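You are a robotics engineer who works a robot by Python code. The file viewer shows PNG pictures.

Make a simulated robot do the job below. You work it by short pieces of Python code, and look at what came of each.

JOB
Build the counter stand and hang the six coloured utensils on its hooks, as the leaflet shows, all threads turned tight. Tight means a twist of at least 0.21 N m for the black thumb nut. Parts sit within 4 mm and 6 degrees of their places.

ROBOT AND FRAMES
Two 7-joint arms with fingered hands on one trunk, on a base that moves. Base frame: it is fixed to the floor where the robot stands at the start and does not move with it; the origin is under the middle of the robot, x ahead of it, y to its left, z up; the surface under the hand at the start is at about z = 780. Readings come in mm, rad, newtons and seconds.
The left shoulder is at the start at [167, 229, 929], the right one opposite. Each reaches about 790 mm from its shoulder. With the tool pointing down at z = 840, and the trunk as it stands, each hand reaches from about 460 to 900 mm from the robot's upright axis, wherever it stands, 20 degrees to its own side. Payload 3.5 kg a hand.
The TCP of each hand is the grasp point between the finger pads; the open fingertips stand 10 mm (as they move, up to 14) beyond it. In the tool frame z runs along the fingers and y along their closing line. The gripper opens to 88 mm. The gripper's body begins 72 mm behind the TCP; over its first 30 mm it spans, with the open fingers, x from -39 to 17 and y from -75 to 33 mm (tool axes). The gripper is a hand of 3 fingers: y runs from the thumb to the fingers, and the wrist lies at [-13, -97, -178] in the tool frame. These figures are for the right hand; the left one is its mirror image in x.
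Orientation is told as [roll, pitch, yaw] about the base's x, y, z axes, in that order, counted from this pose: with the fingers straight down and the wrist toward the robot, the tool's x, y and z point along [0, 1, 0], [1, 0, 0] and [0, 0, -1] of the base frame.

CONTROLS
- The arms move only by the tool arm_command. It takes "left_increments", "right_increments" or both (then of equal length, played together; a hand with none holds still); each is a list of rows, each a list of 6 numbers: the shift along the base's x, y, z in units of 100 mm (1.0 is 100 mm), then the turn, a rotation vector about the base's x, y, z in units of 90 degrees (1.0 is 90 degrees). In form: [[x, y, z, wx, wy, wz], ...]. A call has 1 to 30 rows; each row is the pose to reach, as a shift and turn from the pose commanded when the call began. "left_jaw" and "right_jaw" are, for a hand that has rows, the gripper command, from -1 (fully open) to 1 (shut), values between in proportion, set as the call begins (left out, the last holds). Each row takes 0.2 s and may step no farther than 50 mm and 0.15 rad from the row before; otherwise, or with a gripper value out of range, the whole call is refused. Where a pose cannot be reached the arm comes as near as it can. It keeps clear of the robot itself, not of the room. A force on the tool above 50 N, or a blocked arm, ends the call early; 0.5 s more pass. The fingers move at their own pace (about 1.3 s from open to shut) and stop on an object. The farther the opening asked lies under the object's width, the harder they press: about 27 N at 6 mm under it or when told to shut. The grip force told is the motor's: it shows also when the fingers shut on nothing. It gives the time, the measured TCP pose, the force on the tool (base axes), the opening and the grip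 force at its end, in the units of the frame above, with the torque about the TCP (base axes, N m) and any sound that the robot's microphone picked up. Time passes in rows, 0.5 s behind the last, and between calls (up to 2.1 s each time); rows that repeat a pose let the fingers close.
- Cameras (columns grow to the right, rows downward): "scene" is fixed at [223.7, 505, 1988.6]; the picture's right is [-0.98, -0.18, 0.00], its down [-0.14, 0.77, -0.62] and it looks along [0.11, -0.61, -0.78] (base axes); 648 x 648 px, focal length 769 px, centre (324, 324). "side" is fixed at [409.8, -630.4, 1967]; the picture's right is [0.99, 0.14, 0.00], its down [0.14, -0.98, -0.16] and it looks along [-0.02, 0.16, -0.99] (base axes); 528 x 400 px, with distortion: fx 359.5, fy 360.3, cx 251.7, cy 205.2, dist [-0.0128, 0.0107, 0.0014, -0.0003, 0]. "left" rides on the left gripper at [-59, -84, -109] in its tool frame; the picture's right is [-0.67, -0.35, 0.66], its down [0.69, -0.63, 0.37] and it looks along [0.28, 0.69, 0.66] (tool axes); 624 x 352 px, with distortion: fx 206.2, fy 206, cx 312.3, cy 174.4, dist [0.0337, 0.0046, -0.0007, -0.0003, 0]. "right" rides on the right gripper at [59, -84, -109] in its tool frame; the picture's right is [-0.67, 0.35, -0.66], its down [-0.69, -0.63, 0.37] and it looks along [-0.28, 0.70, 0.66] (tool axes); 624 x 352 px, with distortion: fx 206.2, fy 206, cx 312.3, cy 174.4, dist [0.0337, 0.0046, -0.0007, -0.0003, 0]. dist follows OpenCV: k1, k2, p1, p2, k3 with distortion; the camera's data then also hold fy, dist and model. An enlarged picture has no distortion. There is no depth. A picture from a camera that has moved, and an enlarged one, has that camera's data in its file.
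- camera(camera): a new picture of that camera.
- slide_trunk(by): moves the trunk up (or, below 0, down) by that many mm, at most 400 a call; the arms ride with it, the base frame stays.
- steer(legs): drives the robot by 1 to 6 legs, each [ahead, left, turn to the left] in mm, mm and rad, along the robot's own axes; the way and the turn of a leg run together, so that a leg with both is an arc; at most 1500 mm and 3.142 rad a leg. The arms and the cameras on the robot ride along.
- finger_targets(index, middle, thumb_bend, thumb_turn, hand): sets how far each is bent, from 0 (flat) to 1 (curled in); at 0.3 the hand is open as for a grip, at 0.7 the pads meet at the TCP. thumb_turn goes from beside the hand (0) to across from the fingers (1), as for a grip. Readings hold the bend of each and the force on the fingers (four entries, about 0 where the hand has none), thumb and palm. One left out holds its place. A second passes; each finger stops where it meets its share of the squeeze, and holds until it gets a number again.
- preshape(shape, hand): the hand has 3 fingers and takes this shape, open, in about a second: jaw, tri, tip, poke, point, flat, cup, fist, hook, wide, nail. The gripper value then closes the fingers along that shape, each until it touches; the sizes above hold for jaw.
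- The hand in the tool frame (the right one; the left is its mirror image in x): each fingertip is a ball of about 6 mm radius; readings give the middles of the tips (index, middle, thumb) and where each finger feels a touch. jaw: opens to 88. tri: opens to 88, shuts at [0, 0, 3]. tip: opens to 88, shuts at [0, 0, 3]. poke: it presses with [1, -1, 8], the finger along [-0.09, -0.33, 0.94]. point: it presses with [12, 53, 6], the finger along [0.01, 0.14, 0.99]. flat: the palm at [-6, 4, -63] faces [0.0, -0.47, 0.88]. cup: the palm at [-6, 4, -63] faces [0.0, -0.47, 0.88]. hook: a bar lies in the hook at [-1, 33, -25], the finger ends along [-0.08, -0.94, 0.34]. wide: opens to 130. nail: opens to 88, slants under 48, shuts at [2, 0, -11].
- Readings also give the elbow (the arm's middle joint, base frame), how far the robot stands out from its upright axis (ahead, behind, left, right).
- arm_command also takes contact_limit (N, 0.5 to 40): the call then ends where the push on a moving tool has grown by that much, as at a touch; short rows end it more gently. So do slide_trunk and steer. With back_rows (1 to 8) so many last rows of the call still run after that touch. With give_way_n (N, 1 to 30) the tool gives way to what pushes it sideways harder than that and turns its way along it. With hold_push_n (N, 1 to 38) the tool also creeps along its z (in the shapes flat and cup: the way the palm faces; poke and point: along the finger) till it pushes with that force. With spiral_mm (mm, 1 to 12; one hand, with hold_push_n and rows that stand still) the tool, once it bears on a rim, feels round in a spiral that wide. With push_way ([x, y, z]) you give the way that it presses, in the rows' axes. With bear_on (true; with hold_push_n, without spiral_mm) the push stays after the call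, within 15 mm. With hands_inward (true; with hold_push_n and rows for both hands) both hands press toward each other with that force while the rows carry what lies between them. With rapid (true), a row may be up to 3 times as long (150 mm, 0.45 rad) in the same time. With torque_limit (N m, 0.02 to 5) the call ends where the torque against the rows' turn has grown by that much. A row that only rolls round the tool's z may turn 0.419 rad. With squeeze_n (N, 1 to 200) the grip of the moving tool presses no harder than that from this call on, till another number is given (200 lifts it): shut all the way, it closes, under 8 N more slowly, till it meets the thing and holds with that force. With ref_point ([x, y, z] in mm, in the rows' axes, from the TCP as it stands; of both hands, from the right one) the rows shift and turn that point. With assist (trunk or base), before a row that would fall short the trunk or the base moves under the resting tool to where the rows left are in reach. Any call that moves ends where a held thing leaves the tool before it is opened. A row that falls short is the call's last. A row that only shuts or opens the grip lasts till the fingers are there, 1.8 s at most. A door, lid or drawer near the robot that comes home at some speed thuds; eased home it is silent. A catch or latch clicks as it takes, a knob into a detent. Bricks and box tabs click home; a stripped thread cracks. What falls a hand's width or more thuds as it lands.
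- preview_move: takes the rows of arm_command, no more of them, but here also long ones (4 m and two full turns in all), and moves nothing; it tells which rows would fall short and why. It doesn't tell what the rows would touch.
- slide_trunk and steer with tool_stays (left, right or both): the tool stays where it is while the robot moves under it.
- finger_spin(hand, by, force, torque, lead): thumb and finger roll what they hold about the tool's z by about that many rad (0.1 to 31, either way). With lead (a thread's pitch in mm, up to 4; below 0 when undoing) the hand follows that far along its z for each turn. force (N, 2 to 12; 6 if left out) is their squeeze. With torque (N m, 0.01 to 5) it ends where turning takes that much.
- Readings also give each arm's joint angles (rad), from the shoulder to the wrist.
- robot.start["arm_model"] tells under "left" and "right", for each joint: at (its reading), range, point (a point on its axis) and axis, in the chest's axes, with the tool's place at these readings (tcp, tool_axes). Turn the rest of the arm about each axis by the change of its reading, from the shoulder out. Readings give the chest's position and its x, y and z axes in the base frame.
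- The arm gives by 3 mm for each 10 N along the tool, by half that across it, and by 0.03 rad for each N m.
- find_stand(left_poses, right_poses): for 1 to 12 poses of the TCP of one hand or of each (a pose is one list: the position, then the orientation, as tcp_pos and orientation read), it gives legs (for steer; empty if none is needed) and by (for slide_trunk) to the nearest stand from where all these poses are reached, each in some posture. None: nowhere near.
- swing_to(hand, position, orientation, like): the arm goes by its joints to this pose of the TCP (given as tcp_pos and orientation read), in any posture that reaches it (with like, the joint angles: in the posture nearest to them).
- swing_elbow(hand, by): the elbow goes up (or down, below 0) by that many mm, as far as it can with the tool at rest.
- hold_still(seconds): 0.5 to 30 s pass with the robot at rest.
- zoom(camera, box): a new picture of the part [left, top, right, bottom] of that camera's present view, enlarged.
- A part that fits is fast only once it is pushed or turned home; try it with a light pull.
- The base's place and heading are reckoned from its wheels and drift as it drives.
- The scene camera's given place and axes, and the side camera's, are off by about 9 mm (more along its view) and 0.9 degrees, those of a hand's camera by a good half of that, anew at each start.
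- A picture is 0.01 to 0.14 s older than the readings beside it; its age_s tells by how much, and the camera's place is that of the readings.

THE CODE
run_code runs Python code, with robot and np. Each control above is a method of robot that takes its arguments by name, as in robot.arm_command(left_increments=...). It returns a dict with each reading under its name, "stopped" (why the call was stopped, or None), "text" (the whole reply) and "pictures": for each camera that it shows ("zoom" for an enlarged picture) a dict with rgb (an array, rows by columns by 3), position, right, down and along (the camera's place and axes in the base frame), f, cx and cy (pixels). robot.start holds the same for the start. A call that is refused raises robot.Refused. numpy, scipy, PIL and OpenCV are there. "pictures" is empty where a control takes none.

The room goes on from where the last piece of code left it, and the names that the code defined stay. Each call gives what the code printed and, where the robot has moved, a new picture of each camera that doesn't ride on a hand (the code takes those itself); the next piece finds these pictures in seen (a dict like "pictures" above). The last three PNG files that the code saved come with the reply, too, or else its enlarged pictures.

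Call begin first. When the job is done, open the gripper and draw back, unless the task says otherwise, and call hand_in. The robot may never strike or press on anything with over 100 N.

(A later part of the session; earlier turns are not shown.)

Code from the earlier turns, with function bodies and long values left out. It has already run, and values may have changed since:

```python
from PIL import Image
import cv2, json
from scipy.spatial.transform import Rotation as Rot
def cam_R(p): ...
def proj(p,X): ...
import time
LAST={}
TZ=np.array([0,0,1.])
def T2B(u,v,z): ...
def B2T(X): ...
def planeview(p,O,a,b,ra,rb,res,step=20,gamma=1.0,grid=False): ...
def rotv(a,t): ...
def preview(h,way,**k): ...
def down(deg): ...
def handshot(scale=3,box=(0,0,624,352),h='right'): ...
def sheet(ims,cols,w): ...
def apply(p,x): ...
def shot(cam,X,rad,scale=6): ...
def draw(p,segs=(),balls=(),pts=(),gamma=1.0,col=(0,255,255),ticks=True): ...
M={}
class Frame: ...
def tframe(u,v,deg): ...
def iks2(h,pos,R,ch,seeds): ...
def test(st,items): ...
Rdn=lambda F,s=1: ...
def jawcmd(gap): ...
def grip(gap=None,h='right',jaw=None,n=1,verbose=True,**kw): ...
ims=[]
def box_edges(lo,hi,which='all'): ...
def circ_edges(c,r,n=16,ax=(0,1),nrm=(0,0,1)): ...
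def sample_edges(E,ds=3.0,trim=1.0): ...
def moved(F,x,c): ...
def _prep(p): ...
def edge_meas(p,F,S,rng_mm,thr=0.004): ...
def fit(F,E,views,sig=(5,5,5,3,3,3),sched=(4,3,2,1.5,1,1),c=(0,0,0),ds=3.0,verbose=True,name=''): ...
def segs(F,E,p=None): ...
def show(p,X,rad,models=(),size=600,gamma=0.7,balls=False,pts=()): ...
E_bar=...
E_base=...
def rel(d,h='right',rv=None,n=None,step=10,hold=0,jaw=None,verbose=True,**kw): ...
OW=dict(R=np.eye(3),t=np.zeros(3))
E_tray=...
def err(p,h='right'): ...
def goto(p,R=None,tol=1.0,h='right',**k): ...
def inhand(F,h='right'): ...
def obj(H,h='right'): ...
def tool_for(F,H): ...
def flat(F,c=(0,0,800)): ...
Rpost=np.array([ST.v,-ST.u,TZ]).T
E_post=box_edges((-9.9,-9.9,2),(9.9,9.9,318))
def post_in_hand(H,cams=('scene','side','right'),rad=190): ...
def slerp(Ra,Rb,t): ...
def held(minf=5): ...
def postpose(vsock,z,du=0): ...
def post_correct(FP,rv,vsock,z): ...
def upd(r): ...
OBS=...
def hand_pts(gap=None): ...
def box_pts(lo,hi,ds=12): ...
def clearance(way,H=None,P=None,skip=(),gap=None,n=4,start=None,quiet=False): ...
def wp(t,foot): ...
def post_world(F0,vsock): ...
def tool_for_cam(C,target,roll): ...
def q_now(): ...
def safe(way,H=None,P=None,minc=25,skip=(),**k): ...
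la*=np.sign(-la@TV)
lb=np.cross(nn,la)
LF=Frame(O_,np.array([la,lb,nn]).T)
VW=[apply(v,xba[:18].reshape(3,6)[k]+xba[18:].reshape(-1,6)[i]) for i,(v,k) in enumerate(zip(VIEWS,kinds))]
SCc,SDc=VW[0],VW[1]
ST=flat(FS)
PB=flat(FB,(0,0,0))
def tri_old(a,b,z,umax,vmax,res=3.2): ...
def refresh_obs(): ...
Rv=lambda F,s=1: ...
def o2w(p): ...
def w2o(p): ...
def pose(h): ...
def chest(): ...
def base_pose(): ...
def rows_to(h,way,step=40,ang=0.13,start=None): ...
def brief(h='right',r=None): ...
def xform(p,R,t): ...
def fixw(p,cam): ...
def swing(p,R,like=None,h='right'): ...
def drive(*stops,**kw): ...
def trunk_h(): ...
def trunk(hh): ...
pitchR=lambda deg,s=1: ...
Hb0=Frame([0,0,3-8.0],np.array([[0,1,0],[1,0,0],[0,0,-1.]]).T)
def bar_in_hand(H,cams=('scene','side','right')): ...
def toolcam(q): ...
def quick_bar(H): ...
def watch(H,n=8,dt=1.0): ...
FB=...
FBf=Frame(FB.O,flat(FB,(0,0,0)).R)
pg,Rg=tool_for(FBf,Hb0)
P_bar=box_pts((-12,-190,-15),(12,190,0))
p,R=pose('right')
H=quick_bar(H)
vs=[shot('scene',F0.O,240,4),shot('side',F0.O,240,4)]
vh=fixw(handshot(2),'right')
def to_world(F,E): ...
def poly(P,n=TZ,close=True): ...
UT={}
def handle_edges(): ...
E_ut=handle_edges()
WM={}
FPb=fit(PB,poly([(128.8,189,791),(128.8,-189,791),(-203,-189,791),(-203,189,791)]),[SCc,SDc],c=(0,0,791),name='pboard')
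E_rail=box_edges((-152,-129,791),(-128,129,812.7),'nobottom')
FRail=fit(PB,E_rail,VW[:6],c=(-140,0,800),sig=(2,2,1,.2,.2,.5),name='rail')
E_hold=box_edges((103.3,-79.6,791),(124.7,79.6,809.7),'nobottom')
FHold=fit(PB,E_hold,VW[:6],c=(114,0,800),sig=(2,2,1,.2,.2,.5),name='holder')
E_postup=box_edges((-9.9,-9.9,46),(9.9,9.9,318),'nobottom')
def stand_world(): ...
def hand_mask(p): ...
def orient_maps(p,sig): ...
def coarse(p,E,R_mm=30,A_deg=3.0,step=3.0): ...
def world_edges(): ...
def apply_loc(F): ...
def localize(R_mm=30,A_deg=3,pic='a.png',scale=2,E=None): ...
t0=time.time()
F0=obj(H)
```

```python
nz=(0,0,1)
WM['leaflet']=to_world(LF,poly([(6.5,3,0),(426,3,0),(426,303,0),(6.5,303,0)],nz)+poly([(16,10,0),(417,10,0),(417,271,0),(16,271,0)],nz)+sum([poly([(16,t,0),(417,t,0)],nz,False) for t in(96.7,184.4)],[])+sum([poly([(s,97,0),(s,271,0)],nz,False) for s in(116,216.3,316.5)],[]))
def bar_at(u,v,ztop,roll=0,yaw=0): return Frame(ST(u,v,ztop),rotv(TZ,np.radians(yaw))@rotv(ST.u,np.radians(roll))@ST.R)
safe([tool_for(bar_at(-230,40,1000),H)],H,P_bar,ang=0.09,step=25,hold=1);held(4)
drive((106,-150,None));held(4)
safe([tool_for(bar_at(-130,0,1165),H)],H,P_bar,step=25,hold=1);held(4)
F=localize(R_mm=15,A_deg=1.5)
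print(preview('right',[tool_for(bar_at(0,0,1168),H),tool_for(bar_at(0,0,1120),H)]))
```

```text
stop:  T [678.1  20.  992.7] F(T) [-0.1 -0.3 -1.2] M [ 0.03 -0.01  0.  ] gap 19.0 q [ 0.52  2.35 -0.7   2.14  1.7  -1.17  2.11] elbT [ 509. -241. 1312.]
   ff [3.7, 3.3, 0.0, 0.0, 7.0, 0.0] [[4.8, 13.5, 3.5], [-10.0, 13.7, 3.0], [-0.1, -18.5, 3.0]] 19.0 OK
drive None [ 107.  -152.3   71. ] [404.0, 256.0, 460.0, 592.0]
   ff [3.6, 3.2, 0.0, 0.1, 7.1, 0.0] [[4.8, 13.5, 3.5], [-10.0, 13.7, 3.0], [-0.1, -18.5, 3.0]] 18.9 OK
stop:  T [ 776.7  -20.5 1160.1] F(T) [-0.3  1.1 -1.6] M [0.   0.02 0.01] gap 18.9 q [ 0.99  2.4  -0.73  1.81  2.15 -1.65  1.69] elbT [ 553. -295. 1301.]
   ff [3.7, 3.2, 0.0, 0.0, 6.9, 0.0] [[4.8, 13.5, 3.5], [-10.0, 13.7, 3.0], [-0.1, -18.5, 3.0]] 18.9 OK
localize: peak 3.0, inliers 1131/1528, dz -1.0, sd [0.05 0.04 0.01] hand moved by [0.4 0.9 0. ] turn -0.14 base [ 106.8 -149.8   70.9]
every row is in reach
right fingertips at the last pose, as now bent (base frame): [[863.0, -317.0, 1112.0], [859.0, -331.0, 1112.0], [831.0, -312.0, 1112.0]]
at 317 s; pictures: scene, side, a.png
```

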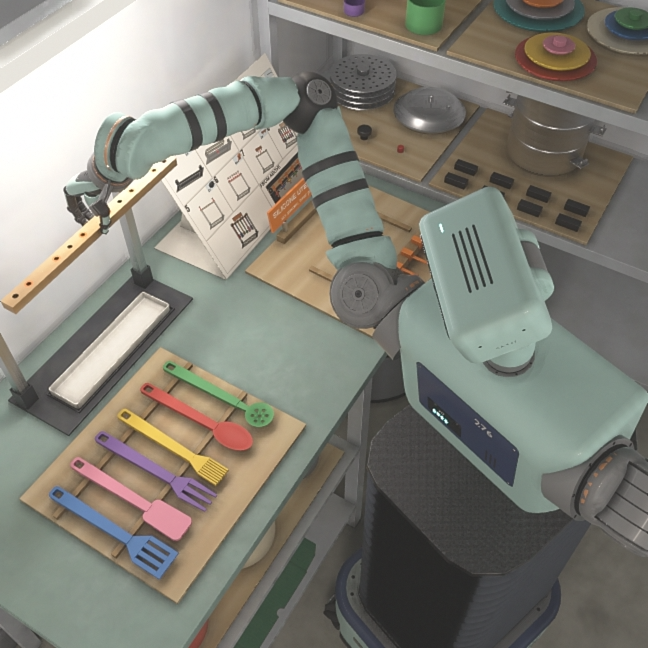

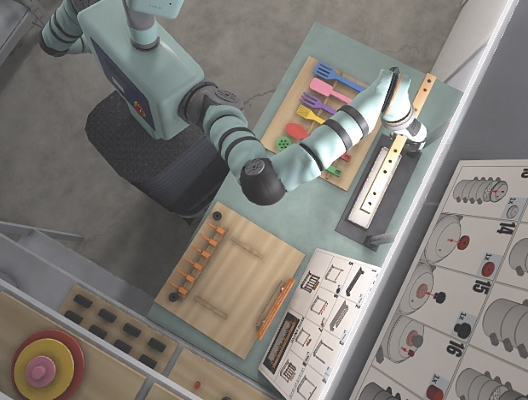

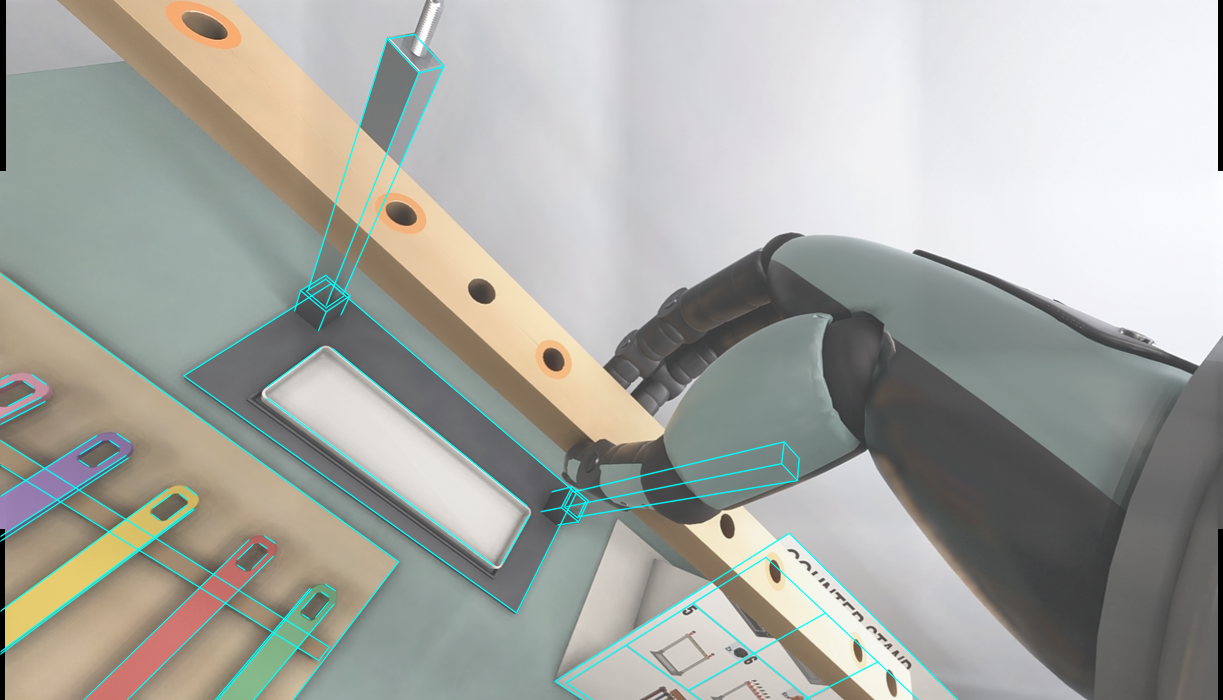

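```python
def stud_edges(p,base,z0=0,z1=27.2,r=3.95):
    d=(base-p['position'])*[1,1,0];d/=np.linalg.norm(d);s=np.cross(TZ,d)
    return [(base+k*r*s+TZ*z0,base+k*r*s+TZ*z1,-d,-d) for k in(1,-1)]
STUD={1:ST(-0.4,171.5,1109.2),-1:ST(-0.4,-171.5,1109.2)}
def relocal(v,E,c,sig=(3,3,2,0.15,0.15,0.4),sched=(3,2,1.5,1,1),name='cam'):
    """move the camera so that the known edges fit"""
    F=fit(Frame(np.zeros(3),np.eye(3)),E,[v],c=c,sig=sig,sched=sched,ds=3,name=name,verbose=name is not None)
    q=xform(v,F.R.T,-F.R.T@F.O);q['loc']=F;return q
def bar_measure(H,pic='a.png'):
    p,R=pose('right')
    vh=hand_mask(fixw(handshot(4,(10,0,480,352)),'right'))
    Hh=fit(H,E_bar,[toolcam(vh)],sig=(2,2,2,3,3,3),sched=(5,3,2,1.5,1),verbose=False)
    Fb=obj(Hh);m=vh['occl']
    def occl(pp,X):
        L=Fb.inv(X);C=Fb.inv(pp['position']);lo=np.array([-14,-192,-17.]);hi=np.array([14,192,2.]);d=L-C
        t1=(lo-C)/d;t2=(hi-C)/d;tn=np.minimum(t1,t2).max(1);tf=np.maximum(t1,t2).min(1)
        return m(pp,X)|((tn<tf)&(tn<1))
    vh['occl']=occl
    E=world_edges()+sum([stud_edges(vh,STUD[s]) for s in(1,-1)],[])
    vl=relocal(vh,E,p);vl['occl']=None
    vs=shot('scene',ST(0,-90,1140),135)
    F0=Frame(vl['loc'].R.T@(Fb.O-vl['loc'].O),vl['loc'].R.T@Fb.R)
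    F1=fit(F0,E_bar,[vl],sig=(2,2,2,2,2,2),sched=(2,1.5,1),verbose=False)
    F2=fit(F1,E_bar,[vl,vs],sig=(2,2,2,2,2,2),sched=(3,2,1.5,1),name='bar')
    for F,nm in((F1,'hand'),(F2,'both')):
        print(nm,{s:(ST.R.T@(F(0,s*171.5,-15)-STUD[s])-[0,0,28.5]).round(1) for s in(1,-1)},'turn',(Rot.from_matrix(ST.R.T@F.R).as_rotvec(degrees=True)).round(2))
    if pic:
        W=Frame(np.zeros(3),np.eye(3));md=[(F2,E_bar),(W,E)]
        sheet([show(vl,STUD[1]+TZ*25-ST.v*10,45,md),show(vl,STUD[-1]+TZ*25,45,md),show(vs,STUD[-1]+TZ*25,35,[(F2,E_bar),(W,stand_world()+stud_edges(vs,STUD[-1]))]),show(vl,STUD[1]+TZ*25-ST.v*10,45),show(vl,STUD[-1]+TZ*25,45),show(vs,STUD[-1]+TZ*25,35)],3,600).save(pic)
    return F2,Hh
H=quick_bar(H)
safe([tool_for(bar_at(0,0,1164),H)],H,P_bar,minc=7,step=15,hold=2);held(4)
F2,H=bar_measure(H)
```

```text
stop:  T [ 907.9  -16.4 1160.4] F(T) [-0.2  0.3 -1.4] M [-0.02  0.   -0.02] gap 19.0 q [ 0.99  2.02 -0.63  1.21  1.95 -1.74  1.36] elbT [ 624. -231. 1239.]
   ff [3.9, 3.6, 0.0, 0.1, 7.4, 0.0] [[4.8, 13.5, 3.5], [-10.0, 13.7, 3.0], [-0.1, -18.7, 1.9]] 19.0 OK
cam fit x [-0.38 -1.65  2.23 -0.04  0.06 -0.12] sd [0.14 0.23 0.18 0.04 0.02 0.02] inliers 1036 / 1283 [1283]
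bar fit x [-0.52  0.4   0.82  0.19  0.74  0.17] sd [0.17 0.17 0.19 0.07 0.34 0.06] inliers 786 / 994 [548, 446]
hand {1: array([ 0.7,  1.7, 10.3]), -1: array([ 1. ,  1.7, 10.9])} turn [-0.09  0.16  0.04]
both {1: array([-0.5,  2.1, 11.7]), -1: array([ 0.8,  2.1, 11.1])} turn [0.1  0.9  0.22]
at 320 s; pictures: scene, side, a.png
```

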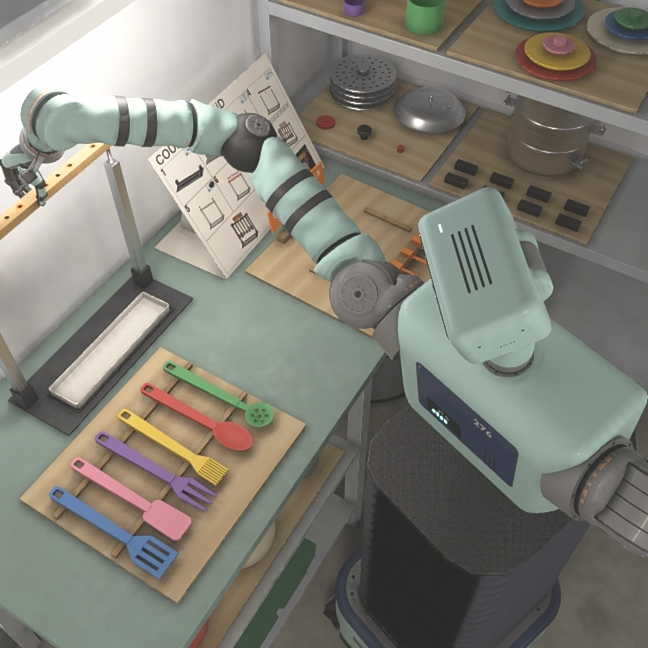

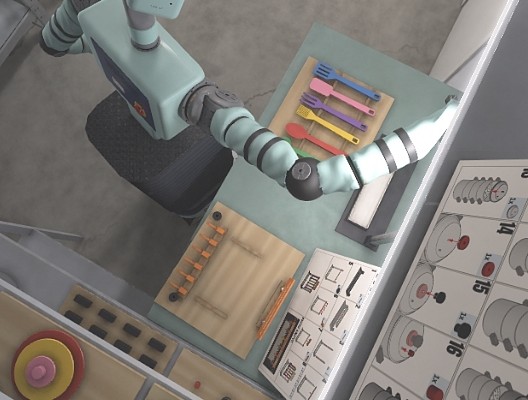

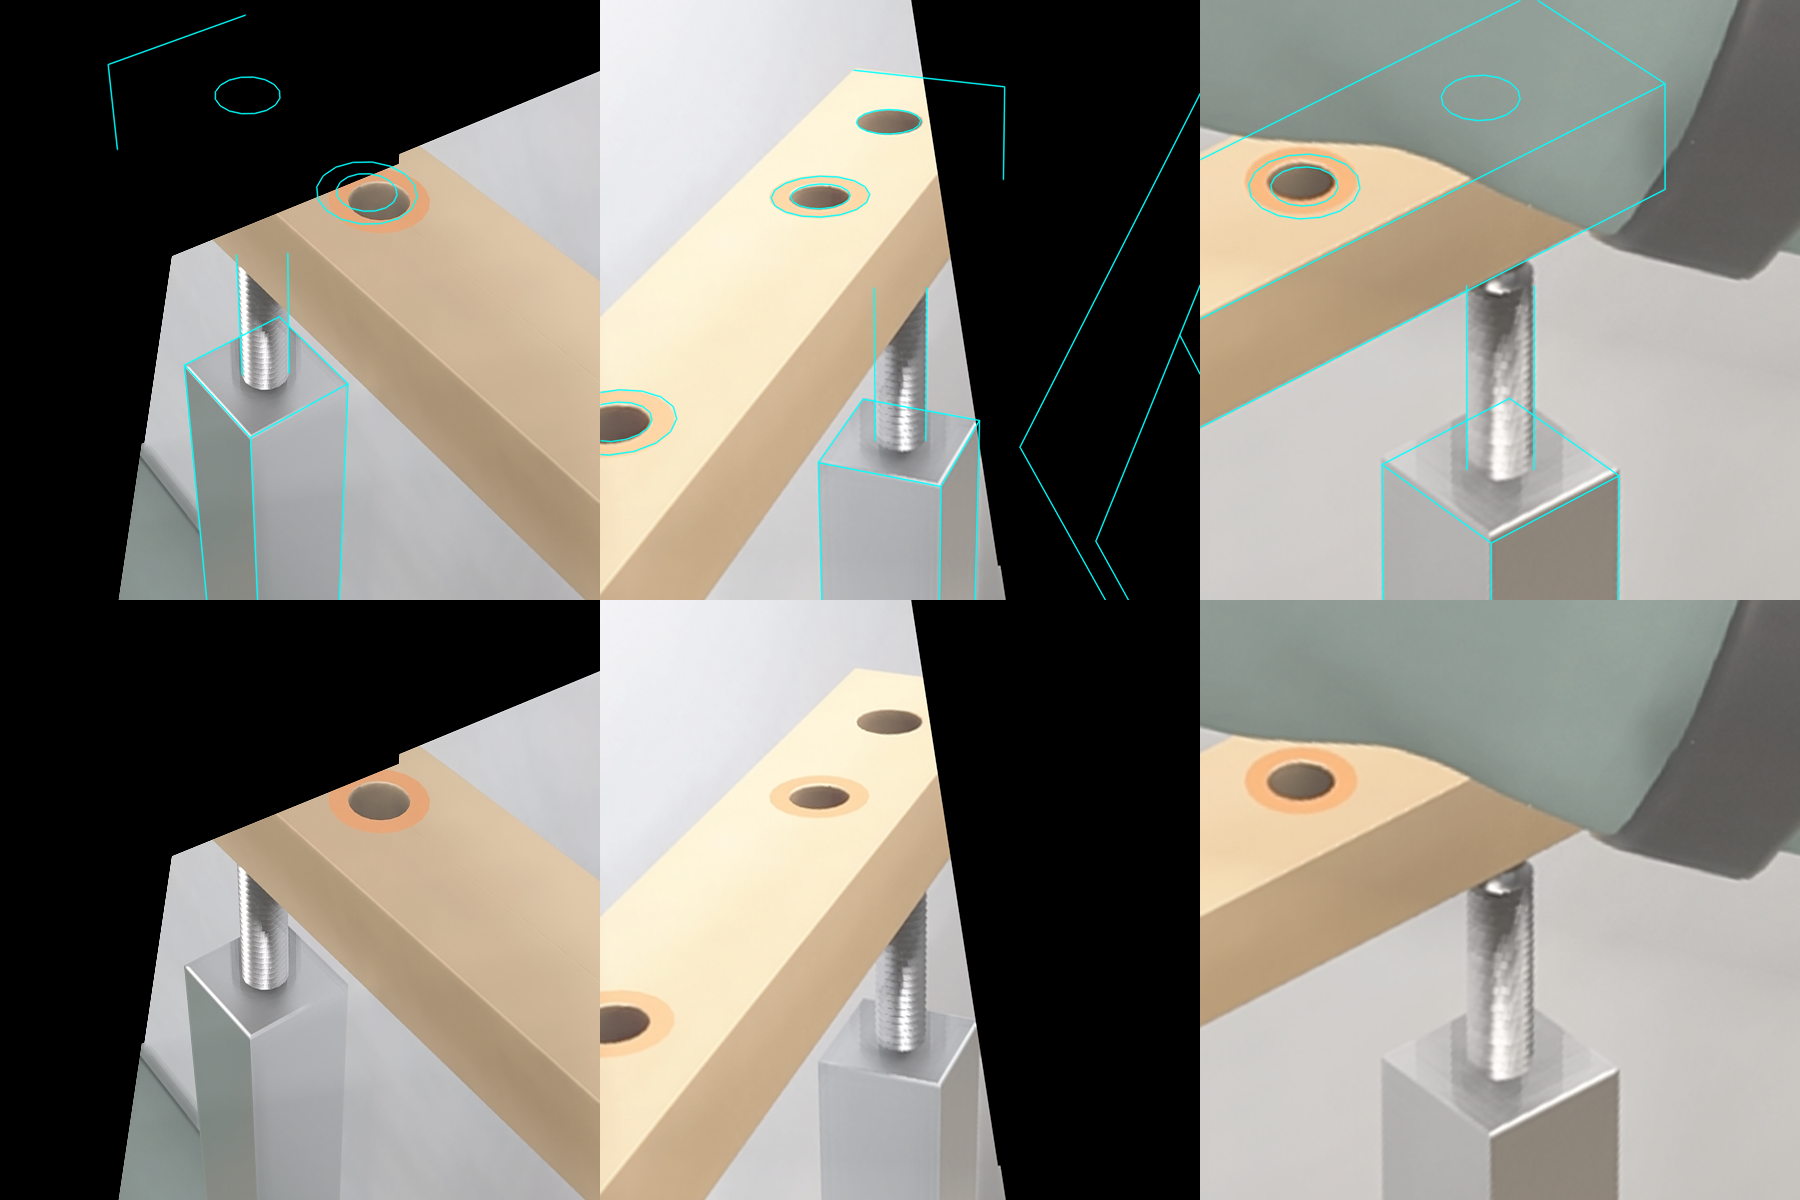

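```python
def bar_measure(H,pic='a.png',scale=4):
    p,R=pose('right')
    vh=hand_mask(fixw(handshot(scale,(10,0,480,352)),'right'))
    Hh=fit(H,E_bar,[toolcam(vh)],sig=(2,2,2,3,3,3),sched=(5,3,2,1.5,1),verbose=False)
    Fb=obj(Hh);m=vh['occl']
    def occl(pp,X):
        L=Fb.inv(X);C=Fb.inv(pp['position']);lo=np.array([-14,-192,-17.]);hi=np.array([14,192,2.]);d=L-C
        t1=(lo-C)/d;t2=(hi-C)/d;tn=np.minimum(t1,t2).max(1);tf=np.maximum(t1,t2).min(1)
        return m(pp,X)|((tn<tf)&(tn<1))
    vh['occl']=occl
    E=world_edges()+sum([stud_edges(vh,STUD[s]) for s in(1,-1)],[])
    vl=relocal(vh,E,p);vl['occl']=m
    F0=Frame(vl['loc'].R.T@(Fb.O-vl['loc'].O),vl['loc'].R.T@Fb.R)
    F=fit(F0,E_bar,[vl],sig=(2,2,2,2,2,2),sched=(3,2,1.5,1),verbose=False)
    e={s:(ST.R.T@(F(0,s*171.5,-15)-STUD[s])-[0,0,28.5]) for s in(1,-1)}
    print('t',LAST['time_s'],'left',e[1].round(1),'right',e[-1].round(1),'turn',(Rot.from_matrix(ST.R.T@F.R).as_rotvec(degrees=True)).round(2),F.n,F.ntot)
    if pic:
        vs=shot('scene',STUD[-1]+TZ*25,40)
        W=Frame(np.zeros(3),np.eye(3));md=[(F,E_bar),(W,E)]
        sheet([show(vl,STUD[1]+TZ*25-ST.v*10,45,md),show(vl,STUD[-1]+TZ*25,45,md),show(vs,STUD[-1]+TZ*25,35,[(F,E_bar),(W,stand_world()+stud_edges(vs,STUD[-1]))])],3,600).save(pic)
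    return F,Hh,e
def bar_fix(e,dz,**kw):
    m=(e[1]+e[-1])/2;yaw=np.degrees((e[1][0]-e[-1][0])/343);roll=-np.degrees((e[1][2]-e[-1][2])/343)
    return rel(ST.R@np.array([-m[0],-m[1],dz]),rv=TZ*yaw+ST.u*roll*kw.pop('level',1),**kw)
rel(ST.R@np.array([-0.85,-1.7,-7]),n=2,hold=1)
F,H,e=bar_measure(H)
for it in range(3):
    if max(np.abs(e[1][:2]).max(),np.abs(e[-1][:2]).max())<0.8: break
    bar_fix(e,3-min(e[1][2],e[-1][2]),n=1,hold=1);F,H,e=bar_measure(H)
if max(np.abs(e[1][:2]).max(),np.abs(e[-1][:2]).max())<0.8:
    rel(-TZ*(max(e[1][2],e[-1][2])+7),step=2,contact_limit=2.5);F,H,e=bar_measure(H)
```

```text
stop:  T [ 906.   -18.7 1152.3] F(T) [ 0.3 -0.5 -1.3] M [0.03 0.02 0.03] gap 19.0 q [ 0.97  2.05 -0.67  1.24  1.96 -1.68  1.36] elbT [ 618. -237. 1242.]
cam fit x [ 0.15  0.02  1.87 -0.03  0.01 -0.07] sd [0.15 0.24 0.19 0.04 0.03 0.02] inliers 1020 / 1252 [1252]
t 321.1 left [-0.6  0.2  3.5] right [-0.3  0.2  3.8] turn [-0.04  0.02  0.05] 451 461
stop:  T [ 906.6  -19.3 1141.3] F(T) [-0.4 -0.3 -1.3] M [-0.02  0.02 -0.01] gap 19.0 q [ 0.96  2.08 -0.72  1.27  1.97 -1.61  1.35] elbT [ 615. -240. 1249.]
cam fit x [-1.54 -0.27  2.16  0.01 -0.01 -0.11] sd [0.15 0.25 0.19 0.04 0.03 0.03] inliers 1000 / 1233 [1233]
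t 322.7 left [-0.  -1.1 -6.7] right [-0.2 -1.1 -8.1] turn [ 0.22 -0.   -0.02] 446 457
at 323 s; pictures: scene, side, a.png
```

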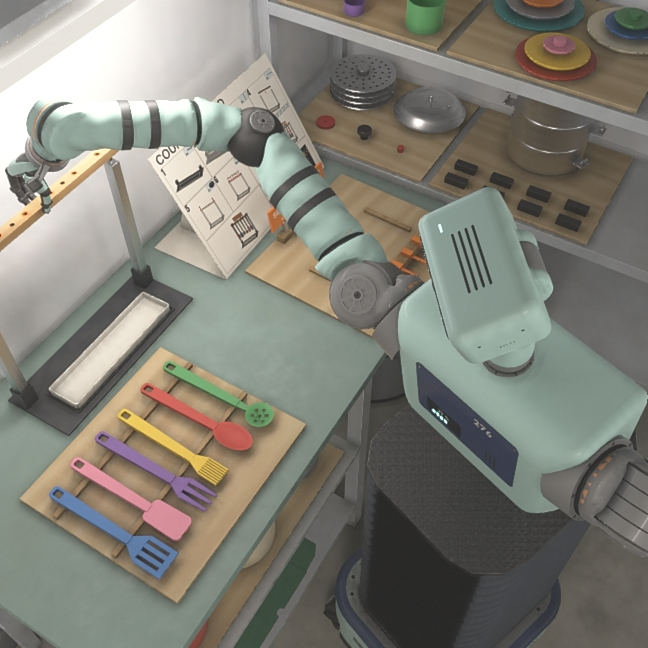

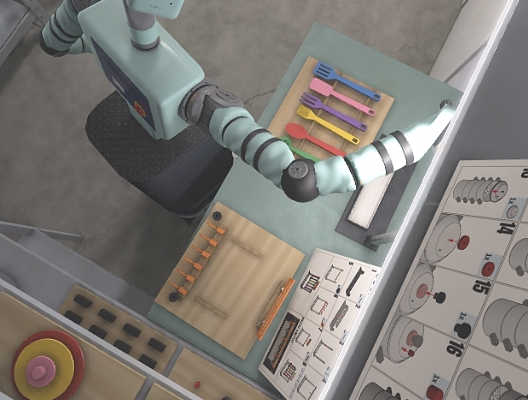

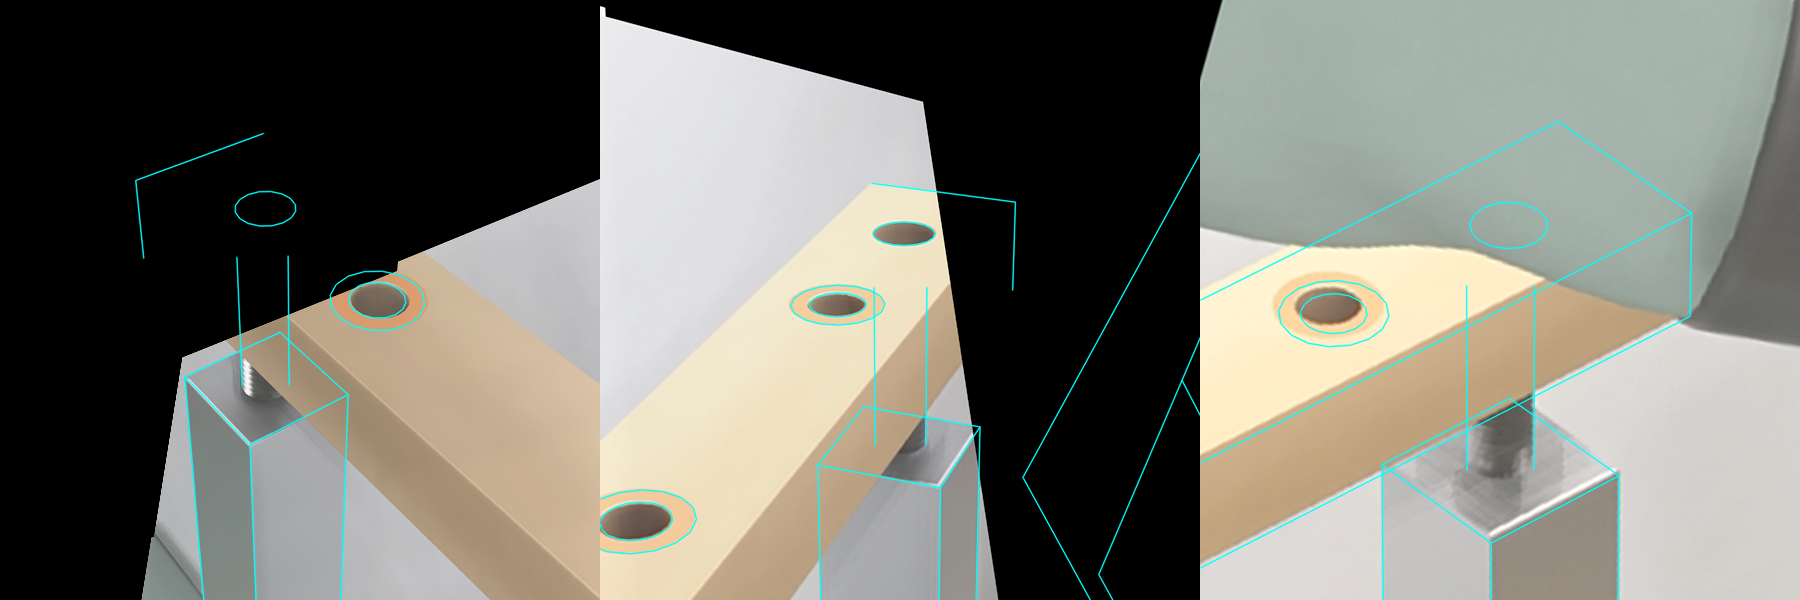

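```python
rel(-TZ*25+ST.v*0.8,step=2,contact_limit=3);held(4)
F,H,e=bar_measure(H)
```

```text
stop: stopped in row 13 (right hand): the force on the tool changed by as mu T [ 906.7  -18.2 1120.5] F(T) [-0.3 -0.3 -0.2] M [ 0.02 -0.02  0.01] gap 19.5 q [ 0.93  2.1  -0.78  1.32  1.96 -1.51  1.35] elbT [ 612. -243. 1248.]
   ff [4.1, 3.8, 0.1, 0.0, 7.7, 0.1] [[4.8, 13.5, 3.5], [-10.0, 13.7, 3.0], [-0.1, -18.7, 1.9]] 19.5 CHECK
cam fit x [-1.53 -0.4   2.37  0.03 -0.1  -0.15] sd [0.16 0.25 0.21 0.04 0.03 0.03] inliers 940 / 1168 [1168]
t 325.8 left [  0.4   0.3 -27.8] right [  0.7   0.3 -27.6] turn [-0.03  0.2   0.05] 446 458
at 326 s; pictures: scene, side, a.png
```

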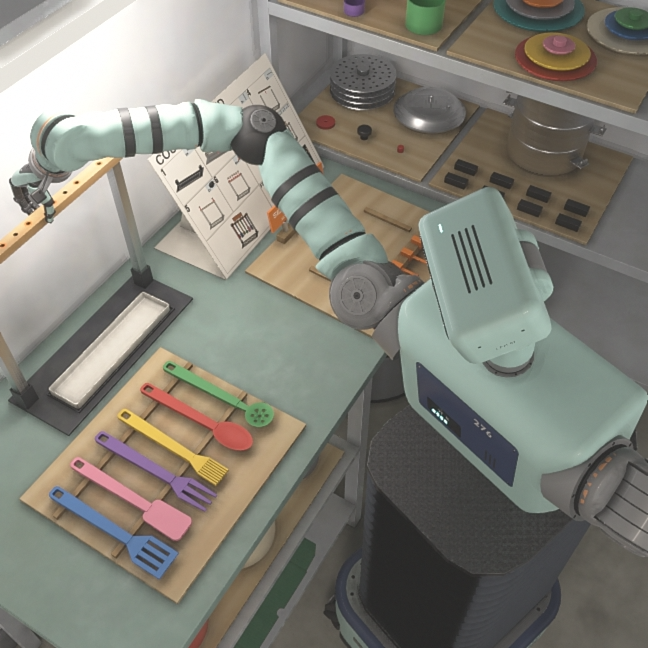

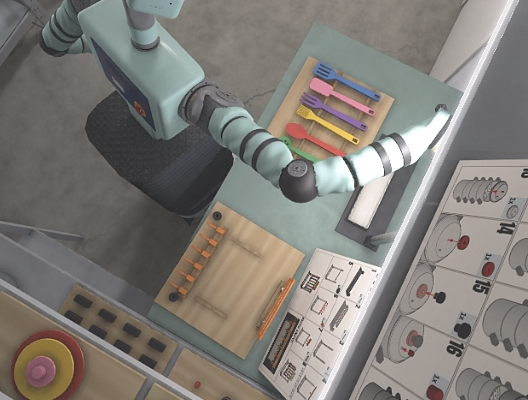

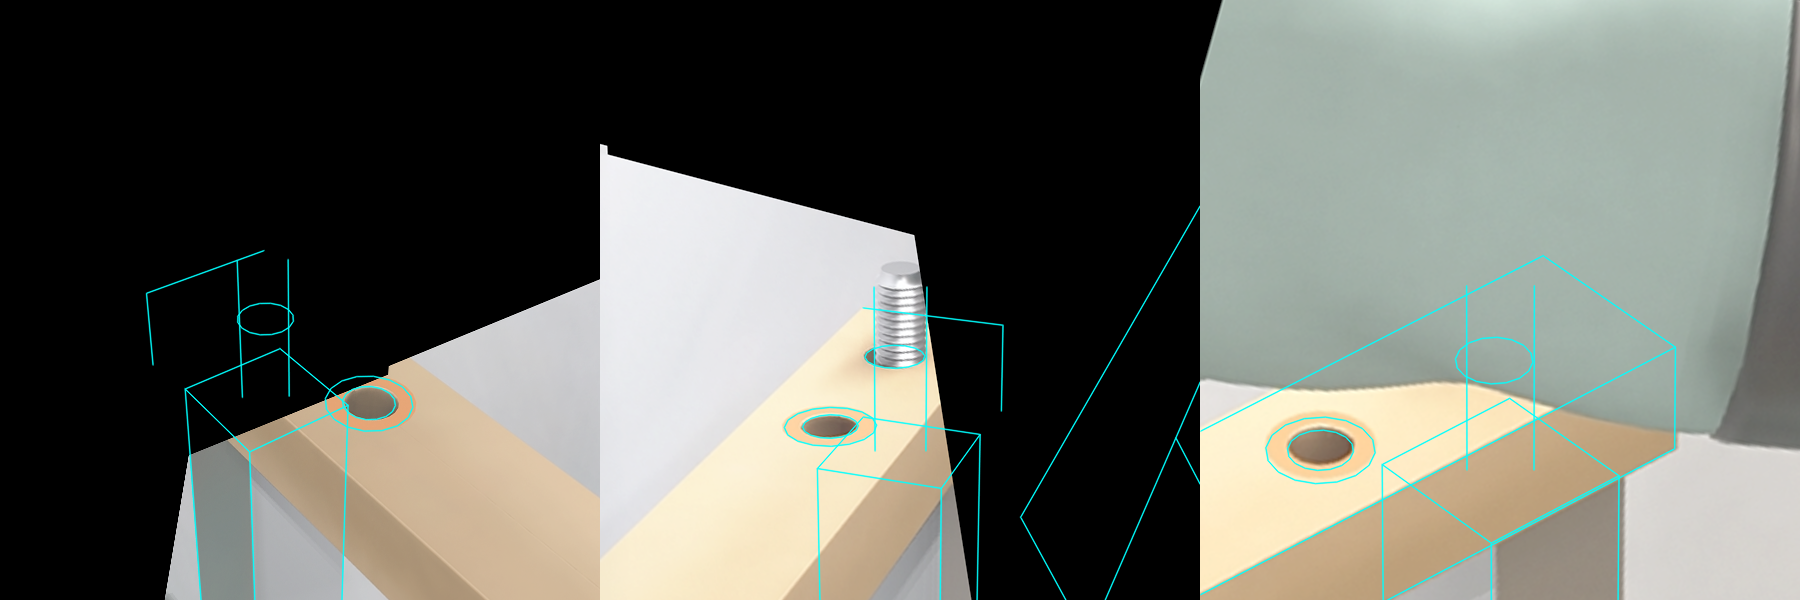

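```python
grip(40,n=4);rel(TZ*35,step=10)
OBS['top']=(ST,(-12,-190,1109),(12,190,1126))
FBar=Frame(ST(0,0,1125),ST.R)
def stand_world():
    return to_world(ST,E_base)+to_world(Frame(ST(-62.2+1.3,0.4,808.4),ST.R),E_tray)+sum([to_world(Frame(ST(-0.4,v,792),Rpost),box_edges((-9.9,-9.9,45),(9.9,9.9,300),'nobottom')[-4:]) for v in(-171.5,171.5)],[])+to_world(FBar,E_bar)
TOPV=[]
for vv in(-160,150):
    safe([(ST(-45,vv-30,1165),Rdn(ST))],minc=12,hold=2)
    v=hand_mask(fixw(handshot(5,(60,0,420,300)),'right'));TOPV.append(v)
    if vv<0: pass
vs=shot('scene',ST(0,-100,1125),130)
ims=[]
for v,s in zip(TOPV,(-1,1)):
    vl=relocal(v,world_edges(),ST(0,s*171,1125),sig=(3,3,3,.2,.2,.4),sched=(4,3,2,1.5,1))
    X=ST(-0.4,s*171.5,0);d=(X-vl['position'])*[1,1,0];d/=np.linalg.norm(d)
    ims.append(planeview(vl,X,np.cross(d,TZ),TZ,(-14,14),(1148,1115),20,step=2))
    ims.append(show(vl,ST(0,s*150,1125),60,[(FBar,E_bar)]))
sheet(ims,2,600).save('a.png')
show(vs,ST(0,-140,1125),60,[(FBar,E_bar)]).save('b.png')
```

```text
gap 38.8 grip 0.1 tips [[4.8, 25.4, 2.5], [-10.1, 26.0, 3.1], [-1.0, -26.3, 2.9]] ff [0.0, 0.0, 0.0, 0.0, 0.0, 0.1] F [-0.3, -0.3, 0.0] None
stop:  T [ 905.9  -19.3 1154.3] F(T) [-0.5 -1.1  0.5] M [0.03 0.02 0.01] gap 38.8 q [ 0.96  2.04 -0.64  1.23  1.96 -1.7   1.35] elbT [ 622. -233. 1244.]
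clearance [('wall', (9.3, 'hand5', np.float64(0.0))), ('postR', (15.0, 'hand1', np.float64(0.78))), ('top', (23.3, 'hand1', np.float64(0.2))), ('lamp', (28.8, 'hand15', np.float64(1.0)))]
Traceback (most recent call last):
  File "code74", line 9, in <module>
    safe([(ST(-45,vv-30,1165),Rdn(ST))],minc=12,hold=2)
    ~~~~^^^^^^^^^^^^^^^^^^^^^^^^^^^^^^^^^^^^^^^^^^^^^^^
  File "code60", line 4, in safe
    if c<minc: clearance(way,H,P,skip=skip);raise Short('clearance %.1f'%c)
                                            ^^^^^^^^^^^^^^^^^^^^^^^^^^^^^^^
Short: clearance 9.3
at 329 s; pictures: scene, side
```

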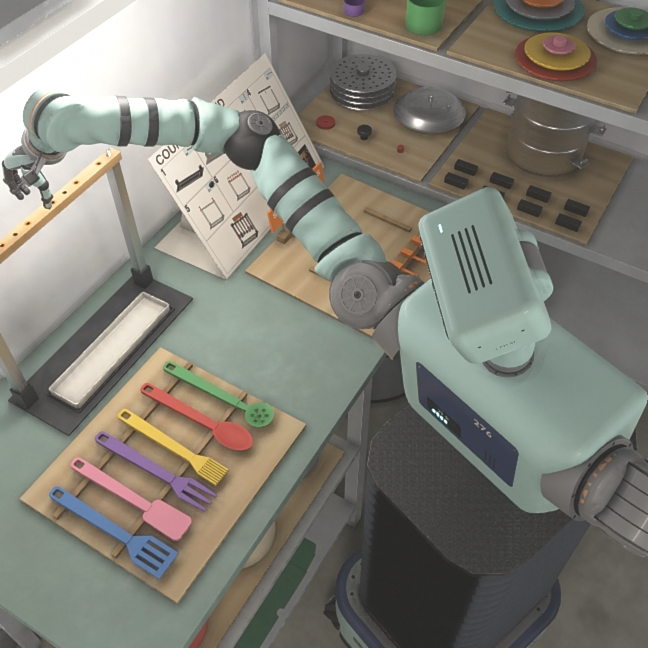

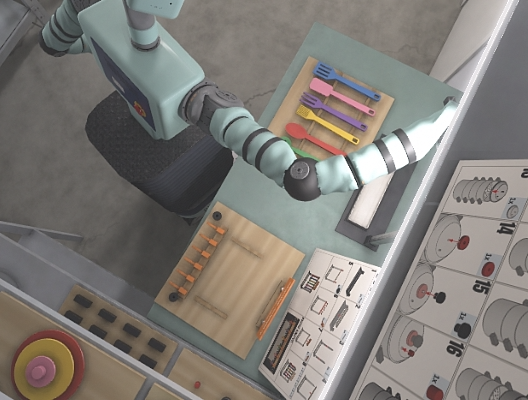

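```python
safe([(ST(-45,0,1165),Rdn(ST))],minc=8)
TOPV=[]
for vv in(-160,150):
    safe([(ST(-45,vv-30,1165),Rdn(ST))],minc=12,hold=2)
    v=hand_mask(fixw(handshot(5,(60,0,420,300)),'right'));TOPV.append(v)
vs=shot('scene',ST(0,-100,1125),130)
ims=[];TL=[]
for v,s in zip(TOPV,(-1,1)):
    vl=relocal(v,world_edges(),ST(0,s*171,1125),sig=(3,3,3,.2,.2,.4),sched=(4,3,2,1.5,1));TL.append(vl)
    X=ST(-0.4,s*171.5,0);d=(X-vl['position'])*[1,1,0];d/=np.linalg.norm(d)
    ims.append(planeview(vl,X,np.cross(d,TZ),TZ,(-14,14),(1148,1115),20,step=2))
    ims.append(show(vl,ST(0,s*150,1125),60,[(FBar,E_bar)]))
sheet(ims,2,600).save('a.png')
show(vs,ST(0,-140,1125),60,[(FBar,E_bar)]).save('b.png')
```

```text
stop:  T [ 862.4  -19.2 1163.8] F(T) [-0.3 -1.3 -0.7] M [-0.    0.01  0.01] gap 38.8 q [ 0.94  2.18 -0.67  1.44  2.05 -1.7   1.5 ] elbT [ 600. -257. 1270.]
stop:  T [ 862.1 -210.6 1163.4] F(T) [0.2 1.1 0.4] M [-0.    0.01  0.01] gap 38.8 q [ 1.4   2.56 -1.25  1.5   2.1  -1.52  1.04] elbT [ 525. -356. 1262.]
stop:  T [ 856.6   99.8 1163.6] F(T) [0.4 0.8 0.5] M [-0.01  0.02 -0.01] gap 38.8 q [ 1.34  1.61 -0.57  1.22  1.78 -2.3   1.8 ] elbT [ 648. -133. 1194.]
cam fit x [-1.37 -0.28  3.56 -0.04 -0.11 -0.19] sd [0.17 0.13 0.22 0.03 0.03 0.03] inliers 953 / 1141 [1141]
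cam fit x [-0.31  0.83  1.03 -0.01  0.07 -0.06] sd [0.19 0.13 0.21 0.03 0.03 0.03] inliers 756 / 883 [883]
at 334 s; pictures: scene, side, a.png, b.png
```

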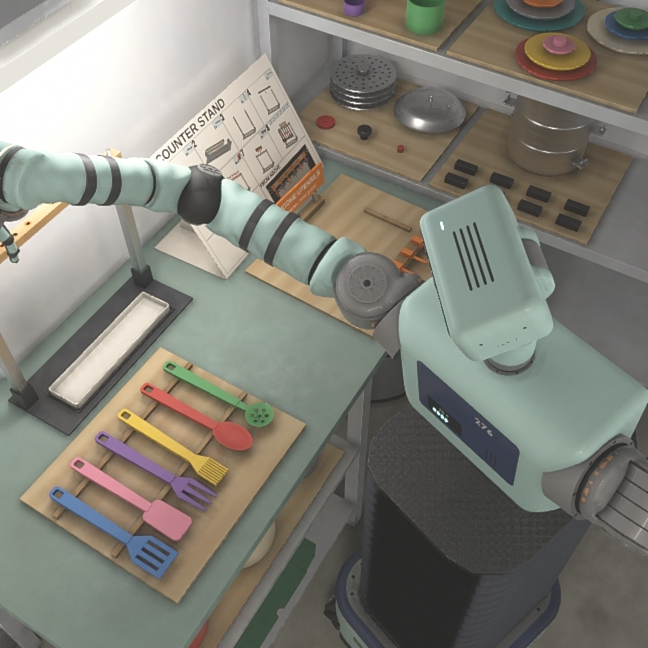

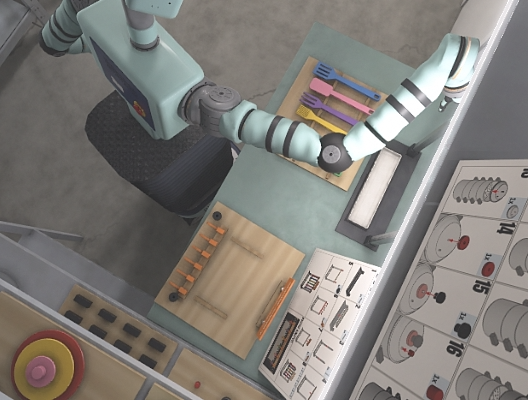

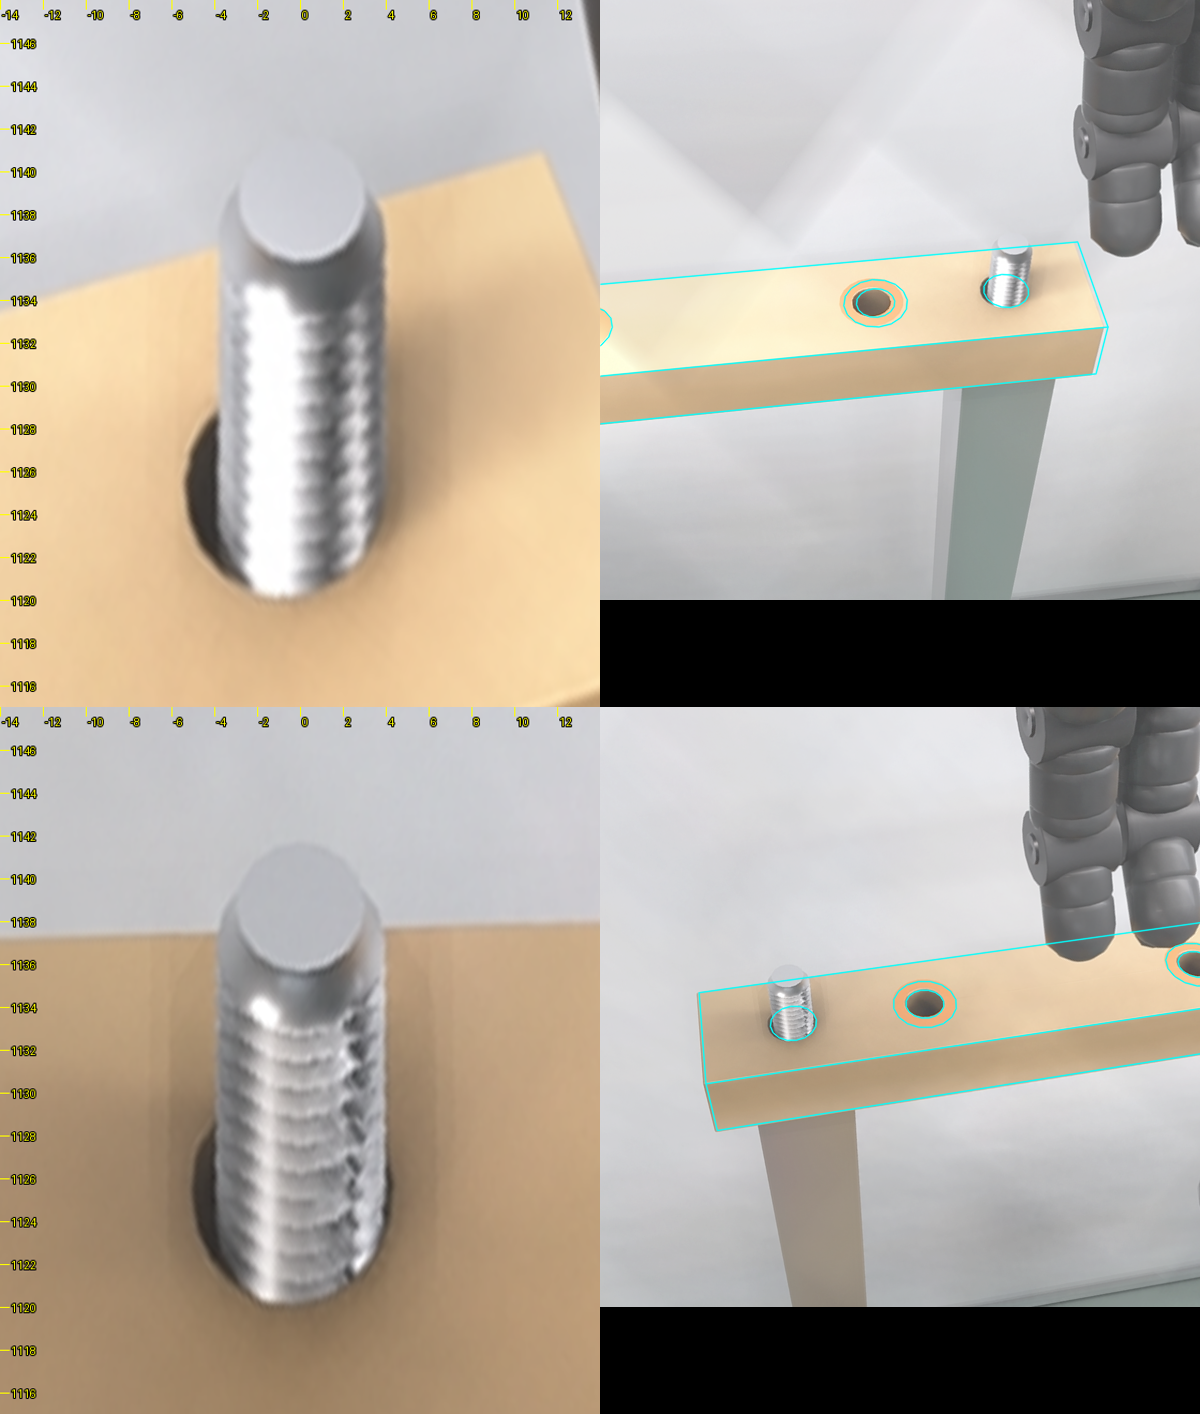

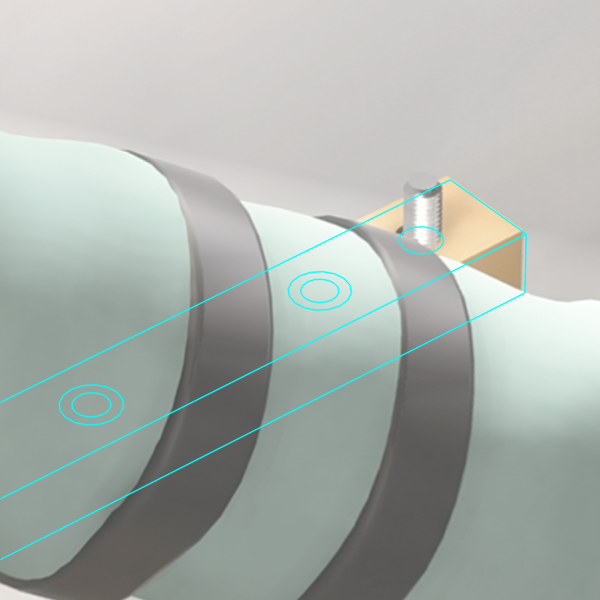

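```python
OBS['postL']=(ST,(-11,160,780),(11,183,1139));OBS['postR']=(ST,(-11,-183,780),(11,-160,1139))
safe([(T2B(740,40,1160),None),(T2B(700,0,1000),down(35))],minc=12,hold=1)
items=[('nut1',PB(-182,146,803),down(0)),('nut1b',PB(-182,146,803),down(-30)),('nut2',PB(-161,-144,803),down(-35)),('h1',PB(-140,110,822),Rv(PB)),('h3',PB(-140,22,822),Rv(PB)),('h6',PB(-140,-110,822),Rv(PB)),('sign',PB(120,0,875),Rdn(PB))]
for st in [(0,0,21,170),(-50,-100,21,170),(-100,-150,21,170),(-100,-200,35,170),(-150,-300,50,170),(-50,-200,0,170),(-100,-150,21,120)]: test(st,items)
```

```text
stop:  T [701.3   1.  998.3] F(T) [0.4 0.3 0. ] M [0.01 0.03 0.  ] gap 38.9 q [ 1.39  2.43 -1.42  2.31  1.6  -1.02  1.35] elbT [ 556. -337. 1251.]
(0, 0, 21, 170)  nut1:0.19 nut1b:0.16 nut2:0.18 h1:0.61 h3:0.73 h6:-- sign:0.55
(-50, -100, 21, 170)  nut1:0.19 nut1b:0.17 nut2:0.50 h1:0.88 h3:0.87 h6:0.76 sign:0.65
(-100, -150, 21, 170)  nut1:0.31 nut1b:0.33 nut2:0.59 h1:0.99 h3:0.95 h6:0.76 sign:--
(-100, -200, 35, 170)  nut1:0.18 nut1b:0.20 nut2:0.39 h1:0.67 h3:0.58 h6:0.68 sign:0.80
(-150, -300, 50, 170)  nut1:0.25 nut1b:0.29 nut2:0.27 h1:0.55 h3:0.50 h6:0.23 sign:0.72
(-50, -200, 0, 170)  nut1:0.43 nut1b:0.50 nut2:0.64 h1:0.80 h3:1.09 h6:1.06 sign:--
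(-100, -150, 21, 120)  nut1:0.17 nut1b:0.17 nut2:0.38 h1:0.76 h3:0.77 h6:0.88 sign:0.53
at 337 s; pictures: scene, side
```

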